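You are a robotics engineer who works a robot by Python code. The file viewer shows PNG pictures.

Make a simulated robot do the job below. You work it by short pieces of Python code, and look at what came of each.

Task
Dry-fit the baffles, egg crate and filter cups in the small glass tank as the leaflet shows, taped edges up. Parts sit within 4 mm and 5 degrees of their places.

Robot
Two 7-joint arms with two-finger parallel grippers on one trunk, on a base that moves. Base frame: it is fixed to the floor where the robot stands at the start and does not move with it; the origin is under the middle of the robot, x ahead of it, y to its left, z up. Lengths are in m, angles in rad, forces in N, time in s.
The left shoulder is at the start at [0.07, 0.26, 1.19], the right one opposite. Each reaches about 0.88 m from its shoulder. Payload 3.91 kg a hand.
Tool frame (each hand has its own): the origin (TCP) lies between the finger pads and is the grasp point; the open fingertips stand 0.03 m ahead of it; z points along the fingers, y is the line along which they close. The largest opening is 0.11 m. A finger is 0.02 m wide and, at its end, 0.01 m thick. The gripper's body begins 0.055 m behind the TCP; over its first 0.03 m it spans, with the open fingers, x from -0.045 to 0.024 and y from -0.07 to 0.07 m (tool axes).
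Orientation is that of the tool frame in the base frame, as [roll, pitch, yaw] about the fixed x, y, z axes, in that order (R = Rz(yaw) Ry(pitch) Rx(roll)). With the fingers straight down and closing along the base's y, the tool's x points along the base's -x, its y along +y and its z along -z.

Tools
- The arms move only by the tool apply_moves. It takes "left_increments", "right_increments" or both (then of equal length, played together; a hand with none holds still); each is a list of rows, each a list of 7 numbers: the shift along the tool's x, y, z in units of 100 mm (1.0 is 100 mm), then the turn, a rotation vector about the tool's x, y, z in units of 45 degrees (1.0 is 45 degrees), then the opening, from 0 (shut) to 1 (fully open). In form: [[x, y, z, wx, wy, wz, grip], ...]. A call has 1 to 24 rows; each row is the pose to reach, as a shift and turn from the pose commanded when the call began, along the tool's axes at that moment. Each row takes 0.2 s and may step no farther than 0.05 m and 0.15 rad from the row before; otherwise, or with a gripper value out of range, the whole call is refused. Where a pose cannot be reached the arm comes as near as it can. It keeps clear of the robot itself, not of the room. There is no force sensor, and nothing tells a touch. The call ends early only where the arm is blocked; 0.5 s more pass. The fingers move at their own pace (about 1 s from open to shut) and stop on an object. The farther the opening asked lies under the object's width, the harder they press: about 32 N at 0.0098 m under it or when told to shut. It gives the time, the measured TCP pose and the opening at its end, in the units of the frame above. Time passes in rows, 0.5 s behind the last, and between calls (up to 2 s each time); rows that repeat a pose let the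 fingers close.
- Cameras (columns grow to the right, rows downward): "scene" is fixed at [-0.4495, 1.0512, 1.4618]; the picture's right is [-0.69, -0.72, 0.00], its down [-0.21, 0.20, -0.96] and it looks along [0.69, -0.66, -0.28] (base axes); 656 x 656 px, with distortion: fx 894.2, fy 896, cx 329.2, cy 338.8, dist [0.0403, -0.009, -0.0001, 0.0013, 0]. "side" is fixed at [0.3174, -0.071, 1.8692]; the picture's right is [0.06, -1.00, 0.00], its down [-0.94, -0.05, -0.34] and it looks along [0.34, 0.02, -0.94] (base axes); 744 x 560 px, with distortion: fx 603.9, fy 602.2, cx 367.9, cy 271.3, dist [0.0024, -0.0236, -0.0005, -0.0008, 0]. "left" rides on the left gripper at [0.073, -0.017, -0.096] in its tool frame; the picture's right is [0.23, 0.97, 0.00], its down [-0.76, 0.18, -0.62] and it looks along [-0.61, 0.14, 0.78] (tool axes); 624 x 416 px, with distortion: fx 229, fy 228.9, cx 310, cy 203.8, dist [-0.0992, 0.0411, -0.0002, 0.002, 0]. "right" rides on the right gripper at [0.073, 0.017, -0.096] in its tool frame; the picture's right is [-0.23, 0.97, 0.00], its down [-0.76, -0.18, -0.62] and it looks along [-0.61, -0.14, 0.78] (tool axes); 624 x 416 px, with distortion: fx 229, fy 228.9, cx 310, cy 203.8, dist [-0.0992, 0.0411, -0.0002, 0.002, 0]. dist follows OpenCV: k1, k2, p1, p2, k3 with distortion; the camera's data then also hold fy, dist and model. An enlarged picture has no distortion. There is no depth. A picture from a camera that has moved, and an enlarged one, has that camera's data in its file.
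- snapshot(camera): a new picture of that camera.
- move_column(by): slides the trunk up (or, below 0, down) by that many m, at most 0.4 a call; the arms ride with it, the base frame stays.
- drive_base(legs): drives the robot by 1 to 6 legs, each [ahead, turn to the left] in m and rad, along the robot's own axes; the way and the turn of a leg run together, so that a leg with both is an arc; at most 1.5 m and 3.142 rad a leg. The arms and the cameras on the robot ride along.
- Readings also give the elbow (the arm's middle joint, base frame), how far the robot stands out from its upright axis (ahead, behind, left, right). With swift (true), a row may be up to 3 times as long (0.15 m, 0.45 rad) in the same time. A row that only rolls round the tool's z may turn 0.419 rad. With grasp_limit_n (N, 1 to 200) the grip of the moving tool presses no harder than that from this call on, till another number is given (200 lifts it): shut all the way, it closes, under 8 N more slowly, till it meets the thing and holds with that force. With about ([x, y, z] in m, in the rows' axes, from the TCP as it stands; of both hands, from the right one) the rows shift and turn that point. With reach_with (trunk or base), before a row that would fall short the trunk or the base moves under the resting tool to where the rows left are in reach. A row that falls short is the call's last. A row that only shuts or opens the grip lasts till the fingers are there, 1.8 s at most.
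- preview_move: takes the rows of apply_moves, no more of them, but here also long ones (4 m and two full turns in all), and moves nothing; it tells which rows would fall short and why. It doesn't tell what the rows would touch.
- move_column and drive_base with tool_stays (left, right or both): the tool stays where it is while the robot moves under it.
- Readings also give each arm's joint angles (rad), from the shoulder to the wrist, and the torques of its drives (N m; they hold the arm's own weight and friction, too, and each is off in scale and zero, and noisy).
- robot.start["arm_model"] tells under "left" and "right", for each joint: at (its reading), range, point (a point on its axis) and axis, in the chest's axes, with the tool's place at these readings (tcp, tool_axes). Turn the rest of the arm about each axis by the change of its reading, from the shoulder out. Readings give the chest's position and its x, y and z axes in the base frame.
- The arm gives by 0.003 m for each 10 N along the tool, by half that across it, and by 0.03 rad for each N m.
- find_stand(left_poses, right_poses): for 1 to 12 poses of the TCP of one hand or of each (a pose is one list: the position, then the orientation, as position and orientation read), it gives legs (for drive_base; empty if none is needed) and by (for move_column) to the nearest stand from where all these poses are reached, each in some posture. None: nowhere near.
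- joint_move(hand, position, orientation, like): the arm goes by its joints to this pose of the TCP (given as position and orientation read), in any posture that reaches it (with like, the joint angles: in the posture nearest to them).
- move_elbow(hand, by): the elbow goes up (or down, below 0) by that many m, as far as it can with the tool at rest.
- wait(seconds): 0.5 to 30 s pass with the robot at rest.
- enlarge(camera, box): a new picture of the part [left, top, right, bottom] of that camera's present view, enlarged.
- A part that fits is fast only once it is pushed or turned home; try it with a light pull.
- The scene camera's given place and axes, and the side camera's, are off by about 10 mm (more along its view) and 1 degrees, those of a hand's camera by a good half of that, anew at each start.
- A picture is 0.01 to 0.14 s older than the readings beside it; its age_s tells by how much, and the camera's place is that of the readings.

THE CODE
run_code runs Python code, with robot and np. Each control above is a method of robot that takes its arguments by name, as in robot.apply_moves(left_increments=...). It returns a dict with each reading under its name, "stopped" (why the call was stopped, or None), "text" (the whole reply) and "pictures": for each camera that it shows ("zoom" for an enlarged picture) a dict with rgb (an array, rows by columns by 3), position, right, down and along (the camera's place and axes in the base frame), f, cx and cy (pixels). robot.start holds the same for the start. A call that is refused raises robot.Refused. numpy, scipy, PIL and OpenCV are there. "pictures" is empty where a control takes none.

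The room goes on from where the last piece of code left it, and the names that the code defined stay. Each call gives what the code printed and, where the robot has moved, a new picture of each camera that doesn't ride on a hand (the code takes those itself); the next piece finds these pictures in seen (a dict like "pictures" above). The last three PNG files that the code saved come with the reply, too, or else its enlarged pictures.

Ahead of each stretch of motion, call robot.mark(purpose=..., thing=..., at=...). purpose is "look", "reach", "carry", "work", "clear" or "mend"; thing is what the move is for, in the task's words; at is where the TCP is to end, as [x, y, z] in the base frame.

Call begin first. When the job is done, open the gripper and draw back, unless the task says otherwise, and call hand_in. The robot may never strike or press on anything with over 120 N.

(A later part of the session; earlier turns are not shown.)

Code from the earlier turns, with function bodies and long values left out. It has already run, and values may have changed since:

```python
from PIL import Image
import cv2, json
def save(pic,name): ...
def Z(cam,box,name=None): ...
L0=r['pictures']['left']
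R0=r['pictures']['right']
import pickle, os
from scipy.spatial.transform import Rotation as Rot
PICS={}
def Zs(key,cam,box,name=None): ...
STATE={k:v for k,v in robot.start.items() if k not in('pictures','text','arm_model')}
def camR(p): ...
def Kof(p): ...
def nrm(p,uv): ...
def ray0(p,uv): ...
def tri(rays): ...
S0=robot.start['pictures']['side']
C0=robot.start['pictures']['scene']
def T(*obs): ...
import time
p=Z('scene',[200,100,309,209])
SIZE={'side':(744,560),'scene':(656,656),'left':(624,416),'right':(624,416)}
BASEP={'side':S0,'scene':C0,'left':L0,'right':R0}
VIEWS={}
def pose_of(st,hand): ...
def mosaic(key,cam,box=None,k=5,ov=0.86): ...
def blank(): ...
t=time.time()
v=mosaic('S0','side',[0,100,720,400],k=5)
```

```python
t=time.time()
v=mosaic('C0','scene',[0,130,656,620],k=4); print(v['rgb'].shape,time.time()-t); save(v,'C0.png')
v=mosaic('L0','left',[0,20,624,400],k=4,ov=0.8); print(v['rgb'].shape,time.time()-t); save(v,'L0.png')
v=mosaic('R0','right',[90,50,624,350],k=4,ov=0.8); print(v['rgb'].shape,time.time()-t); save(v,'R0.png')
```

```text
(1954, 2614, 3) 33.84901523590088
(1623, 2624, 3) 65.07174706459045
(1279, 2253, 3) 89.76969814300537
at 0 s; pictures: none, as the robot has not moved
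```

View /workdir/runs/start0/L0.png

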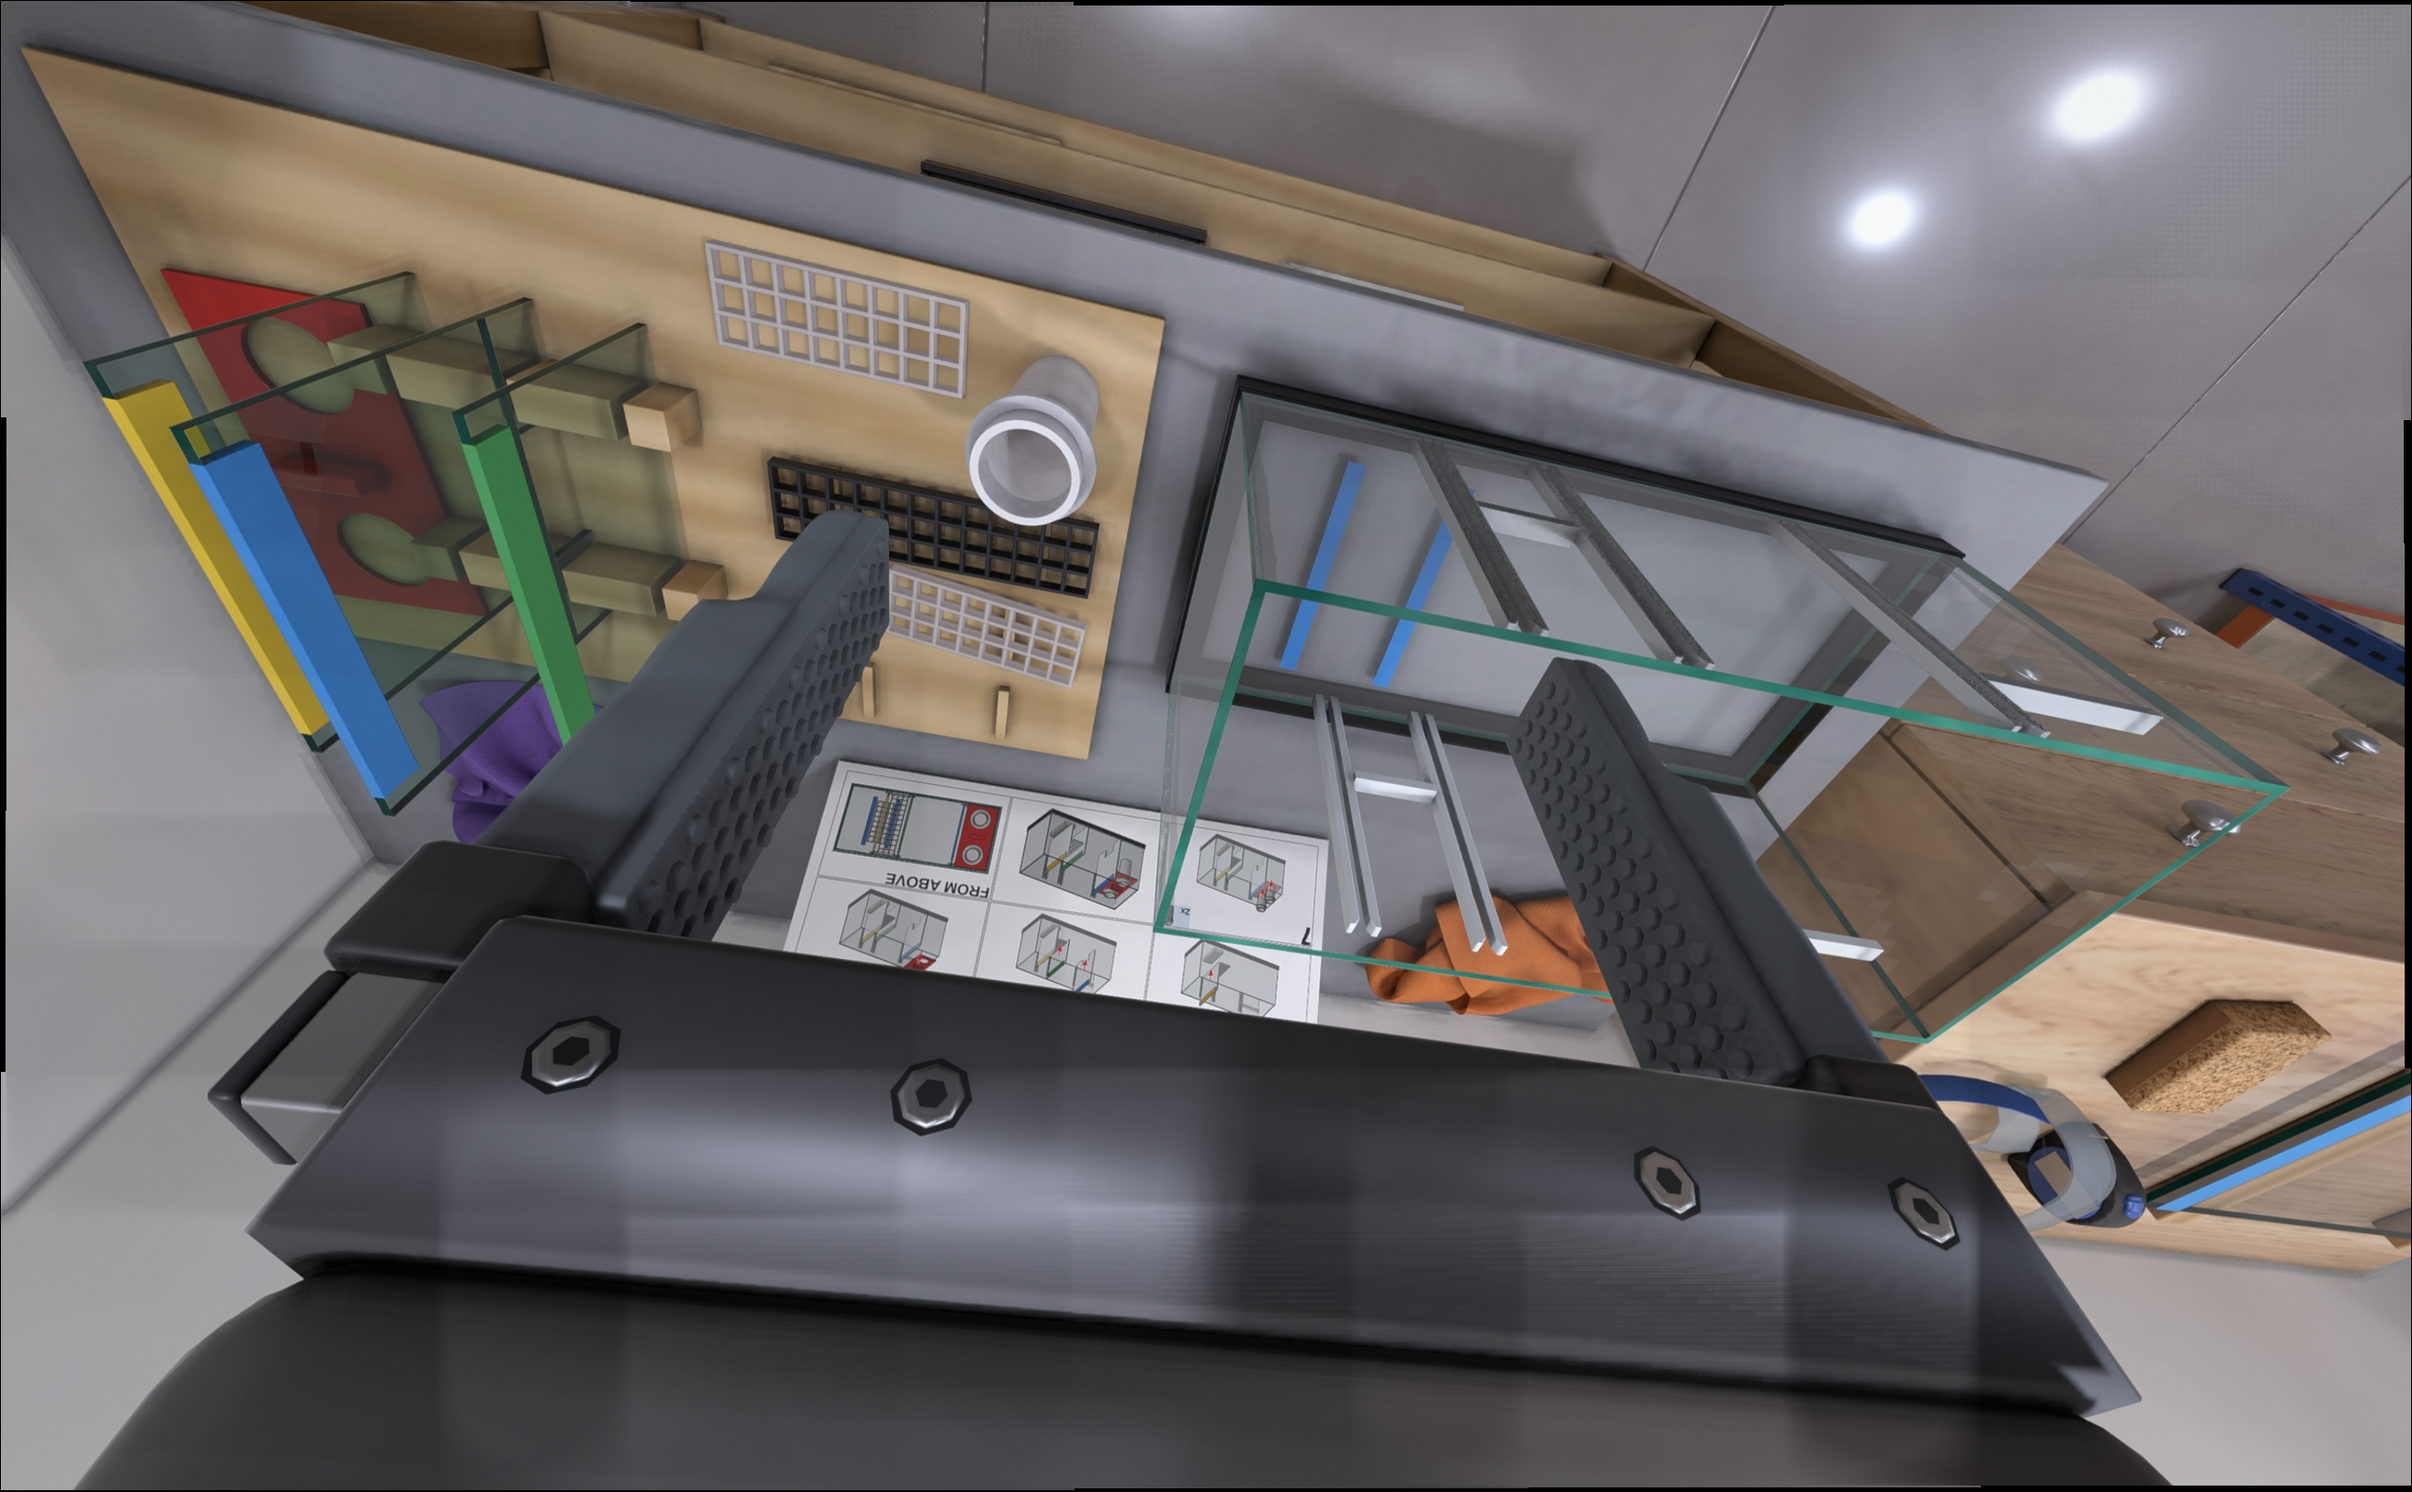

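View /workdir/runs/start0/R0.png

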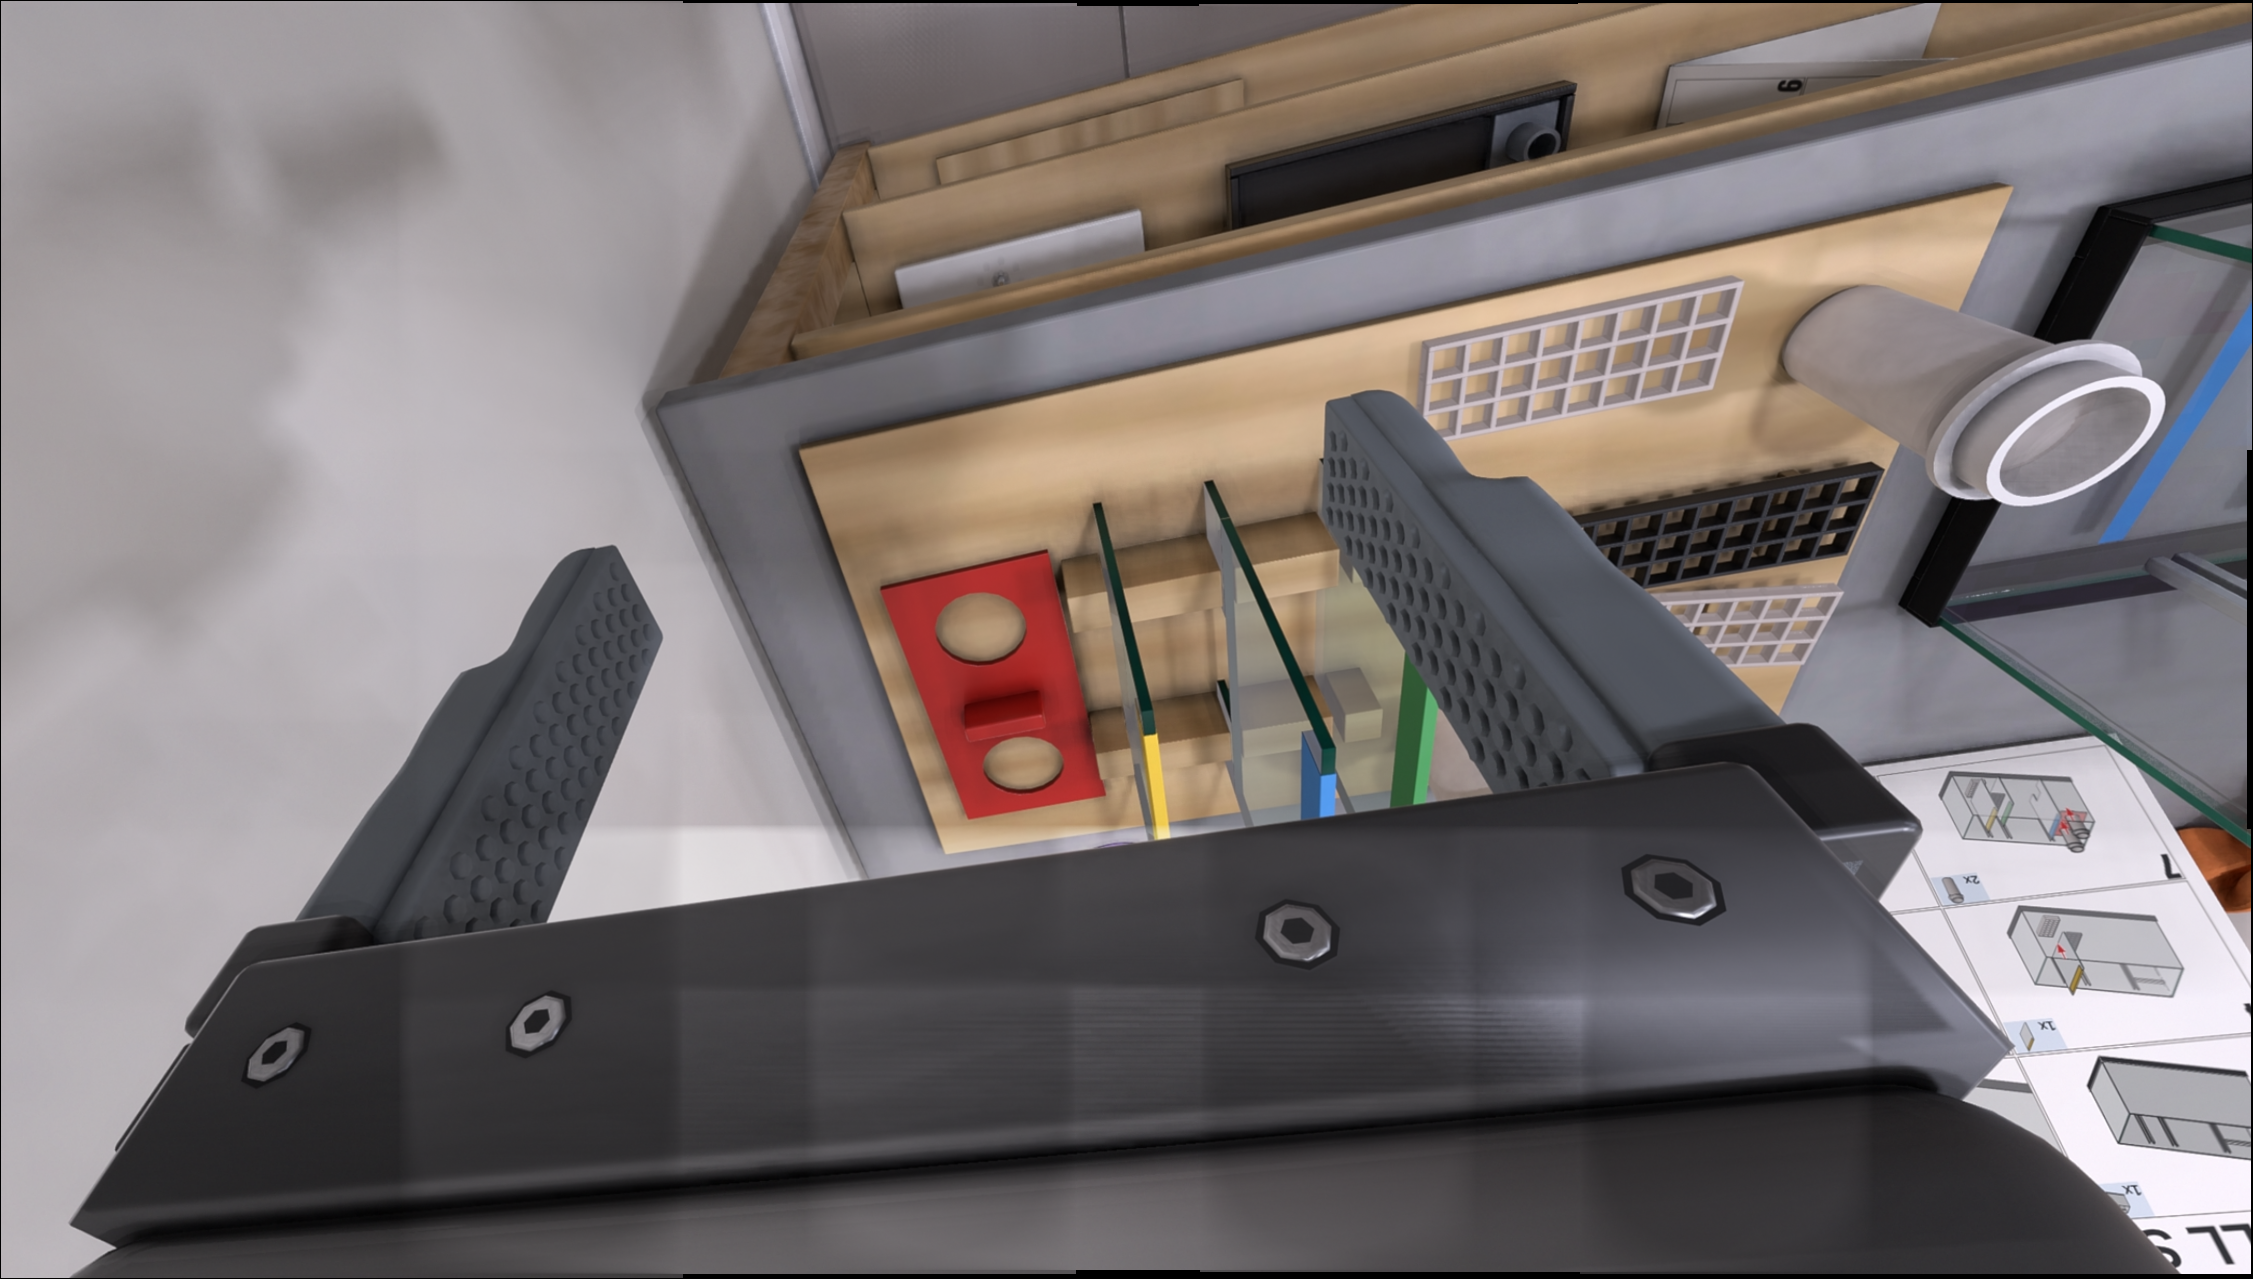

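View /workdir/runs/start0/C0.png

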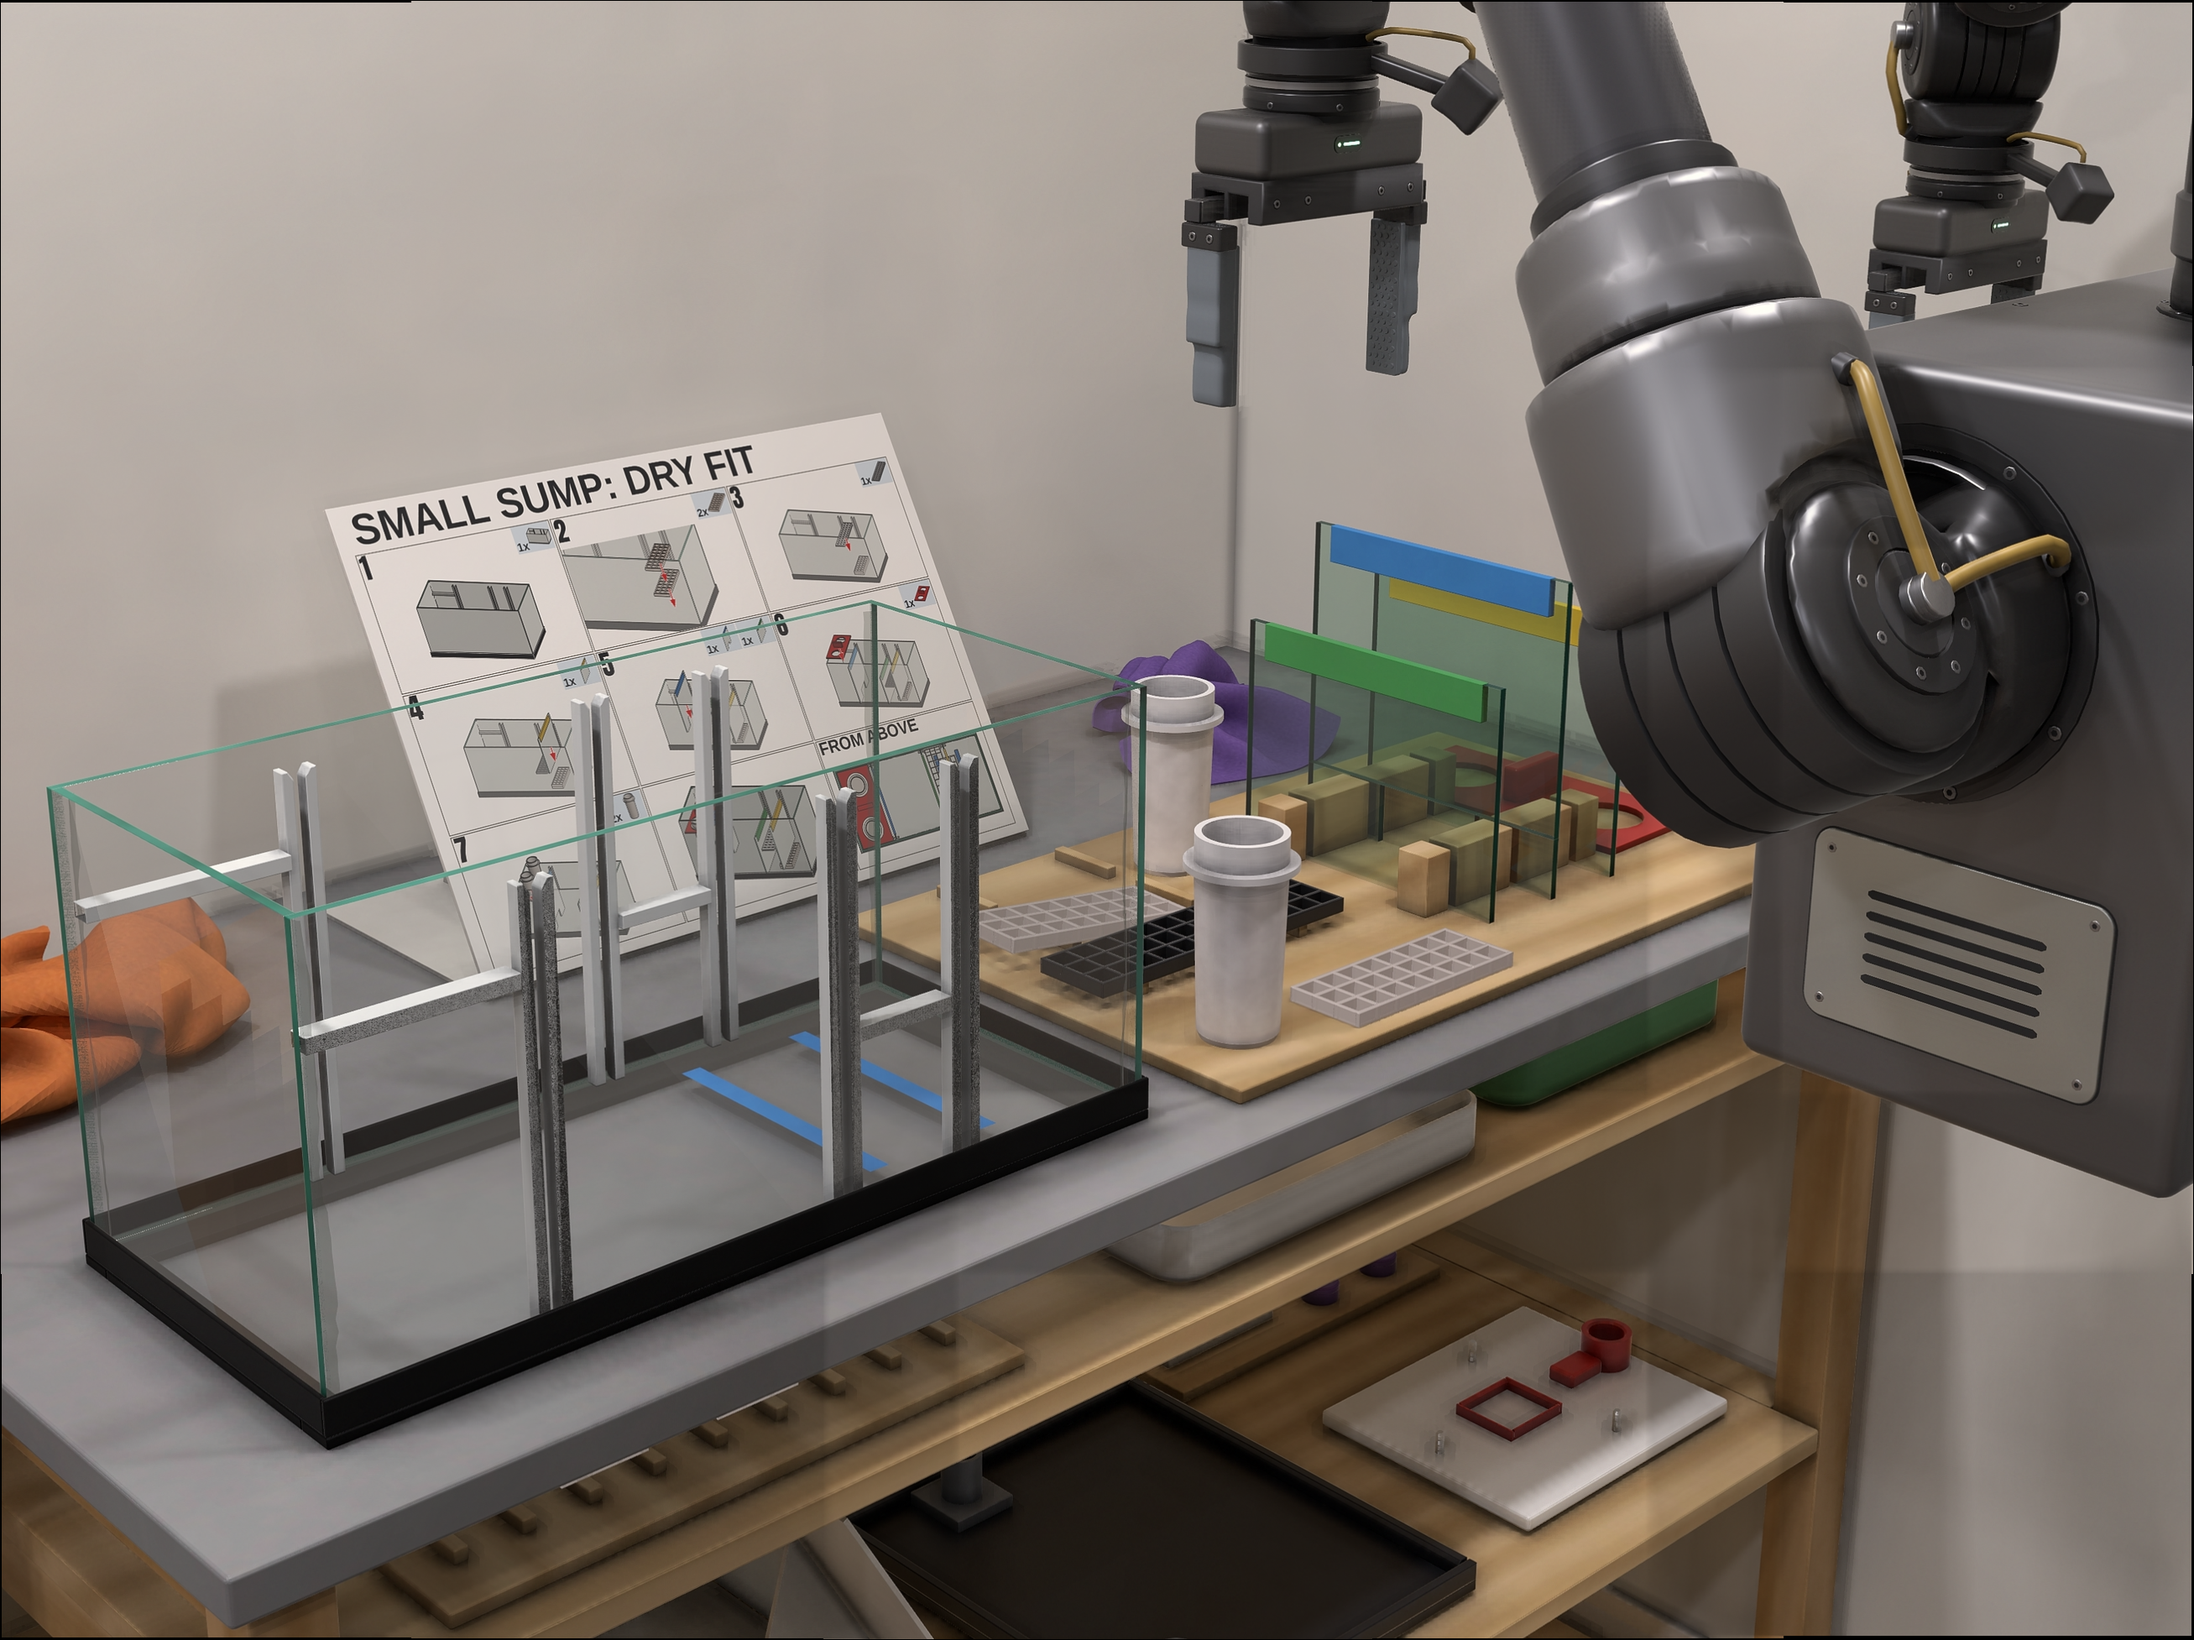

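View /workdir/runs/start0/S0.png

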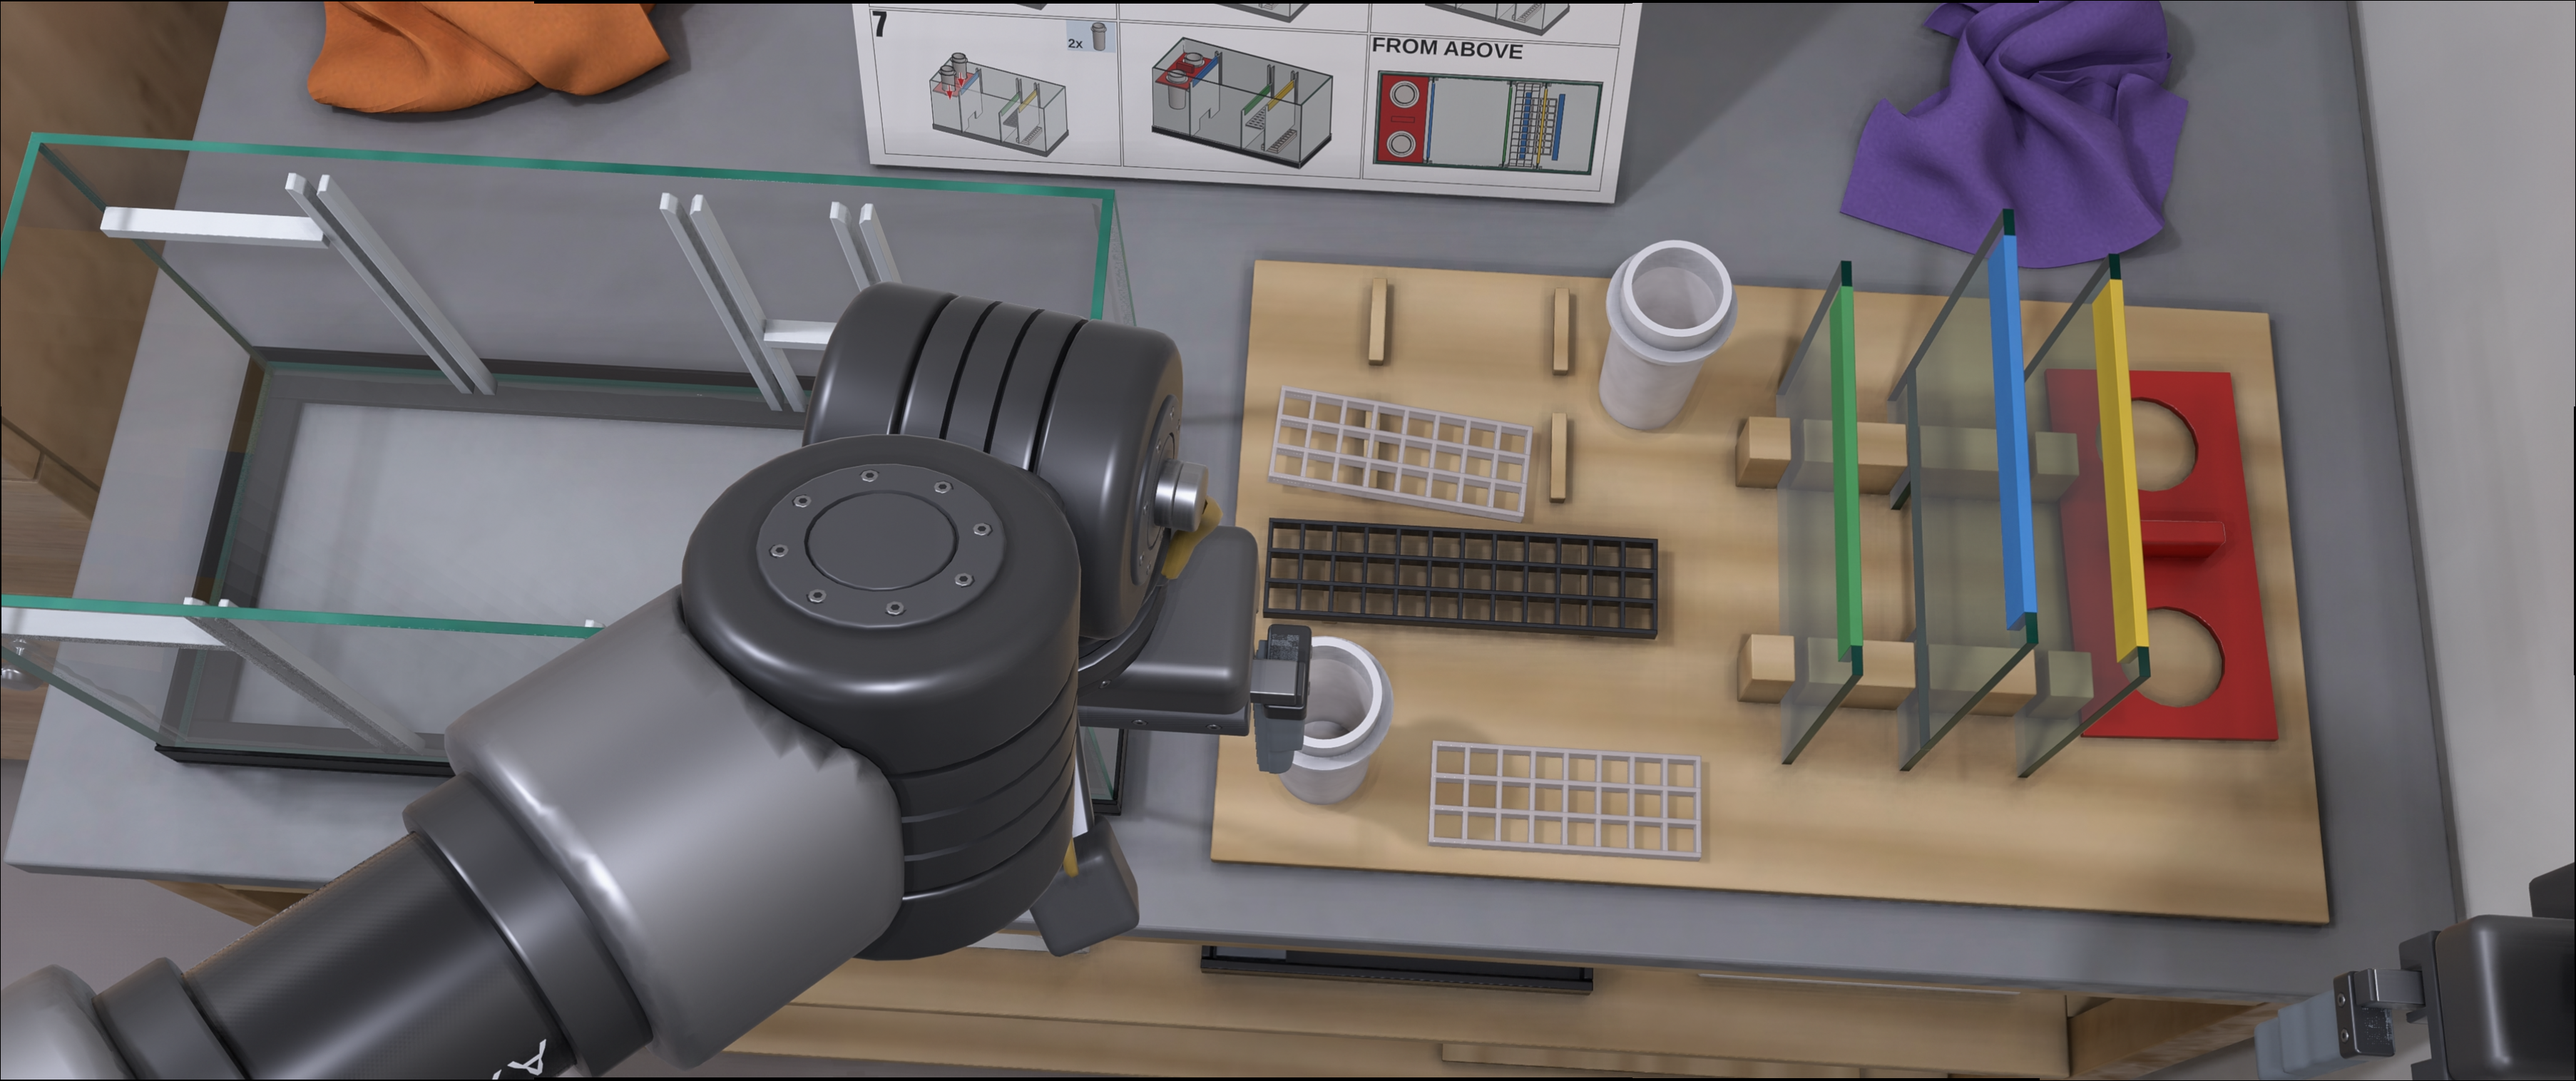

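```python
from scipy.optimize import least_squares
OBS={}  # (view,point)->uv in mosaic px
def add(view,scale,d):
    for k,uv in d.items(): OBS[(view,k)]=(np.array(uv,float)+0.5)*scale-0.5
add('S0',3612/2576,dict(tFL=(32,132),tFR=(1115,190),bFL=(1255,261),bFR=(2268,313),bNL=(1211,858),bNR=(2329,921),
 w1FL=(1433,741),w1FR=(1701,757),w1NL=(1429,843),w1NR=(1701,855),w2FL=(1283,386),w2FR=(1532,426),w2NL=(1269,476),w2NR=(1524,513),
 kFL=(1269,518),kFR=(1658,539),kNL=(1264,610),kNR=(1657,630),rFL=(2045,369),rFR=(2230,373),rNR=(2278,739),
 gTF=(1846,261),gTN=(1857,675),uTF=(2008,209),uTN=(2032,643),yTF=(2114,254),yTN=(2144,676),gBN=(1787,763),uBN=(1905,770),yBN=(2023,776),
 lBL=(870,164),lBR=(1614,203),cupF=(1677,288),L_s2m=(1140,724),L_s1m=(1214,729)))
add('L0',2624/2445,dict(bNR=(22,47),bNL=(1181,323),bFL=(1102,768),w1NR=(715,246),w1NL=(981,306),w1FL=(977,402),w1FR=(728,348),
 kNR=(779,466),kNL=(1113,531),kFL=(1103,605),kFR=(785,545),w2NL=(1103,634),w2FL=(1087,696),tNR=(1270,587),tNL=(2321,798),tFR=(1170,943),tFL=(1953,1057),
 p1NR=(1367,468),p1NL=(1384,472),p1FR=(1298,676),p1FL=(1313,679),p2FR=(1393,693),p2FL=(1408,696),
 gTN=(464,419),uTN=(179,433),yTN=(91,369),uTF=(395,826),yTF=(321,762),gBN=(650,329),uBN=(534,304),yBN=(415,278),rNR=(163,274),rNL=(367,309),rFL=(492,624),
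 lBR=(850,771),lBL=(1346,851),cupN=(1039,478),L_s1m=(579,1068),L_s2m=(944,1110),L_s2p=(1691,1197),L_s1p=(1950,1229),
 L_fpm=(901,531),L_fmm=(901,637),L_fpp=(1577,668),L_fmp=(1528,748)))
add('R0',1,dict(bNR=(800,451),bNL=(2012,186),bFR=(945,853),w1NR=(1427,346),w1NL=(1743,281),w1FL=(1716,388),kNL=(1883,469),kFL=(1848,554),w2NL=(1842,592),w2FL=(1805,664),
 rNR=(881,589),rNL=(1048,552),rFR=(968,819),rFL=(1105,795),yBN=(1097,504),uBN=(1209,482),yTN=(1147,711),uTN=(1328,748),cupN=(2076,440),
 R_s1m=(276,1054),R_s2m=(538,1023),R_s2p=(1297,933),R_s1p=(1673,888),R_fpm=(612,547),R_fmm=(662,636),R_fpp=(1327,403),R_fmp=(1323,515)))
add('C0',2614/2212,dict(tFL=(47,794),tNL=(296,925),tNR=(1156,691),tFR=(880,604),bNL=(1251,1099),w1FL=(1301,996),w1NL=(1368,1020),w1NR=(1525,958),w1FR=(1458,936),
 kFL=(1050,965),kNL=(1111,990),kNR=(1354,904),w2FL=(987,926),w2NL=(1021,948),gTF=(1266,625),gTN=(1512,693),uTF=(1333,526),gBN=(1504,929),uBN=(1566,906),yBN=(1625,882),
 cupN=(1252,838),cupF=(1182,692),p2FL=(688,1081),p2FR=(704,1076),p1FL=(796,1044),p1FR=(811,1040),lBR=(1036,838),
 L_s1p=(1288,205),L_s2p=(1319,202),L_s2m=(1392,191),L_s1m=(1421,188),R_s1p=(1966,279),R_s2p=(1986,275)))
def sheet(items,name='a.png',half=22,z=4,cols=10,extra=None):
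    cell=2*half*z; rows=(len(items)+cols-1)//cols
    out=np.zeros((rows*(cell+2),cols*(cell+2),3),np.uint8)
    for i,(vk,pk,uv) in enumerate(items):
        img=VIEWS[vk]['rgb']
        A=np.array([[z,0,cell/2-z*uv[0]],[0,z,cell/2-z*uv[1]]],float)
        c=cv2.warpAffine(img,A,(cell,cell),flags=cv2.INTER_CUBIC)
        lo,hi=np.percentile(c,[0.5,99.5]); c=((c.astype(float)-lo)/max(hi-lo,30)*235+10).clip(0,255).astype(np.uint8)
        m=cell//2
        for a,b in(((m-14,m),(m-5,m)),((m+5,m),(m+14,m)),((m,m-14),(m,m-5)),((m,m+5),(m,m+14))): cv2.line(c,a,b,(255,0,255),1)
        c[m,m]=(255,0,255)
        cv2.putText(c,vk+' '+pk,(2,12),cv2.FONT_HERSHEY_SIMPLEX,0.42,(0,0,0),3);cv2.putText(c,vk+' '+pk,(2,12),cv2.FONT_HERSHEY_SIMPLEX,0.42,(255,255,0),1)
        r_,c_=divmod(i,cols); out[r_*(cell+2):r_*(cell+2)+cell,c_*(cell+2):c_*(cell+2)+cell]=c
    Image.fromarray(out).save(name)
items=[(v,p,uv) for (v,p),uv in OBS.items()]
print(len(items))
sheet(items[:72],'sh1.png',half=20,z=4,cols=12); sheet(items[72:],'sh2.png',half=20,z=4,cols=12)
```

```text
140
at 0 s; pictures: sh1.png, sh2.png
```

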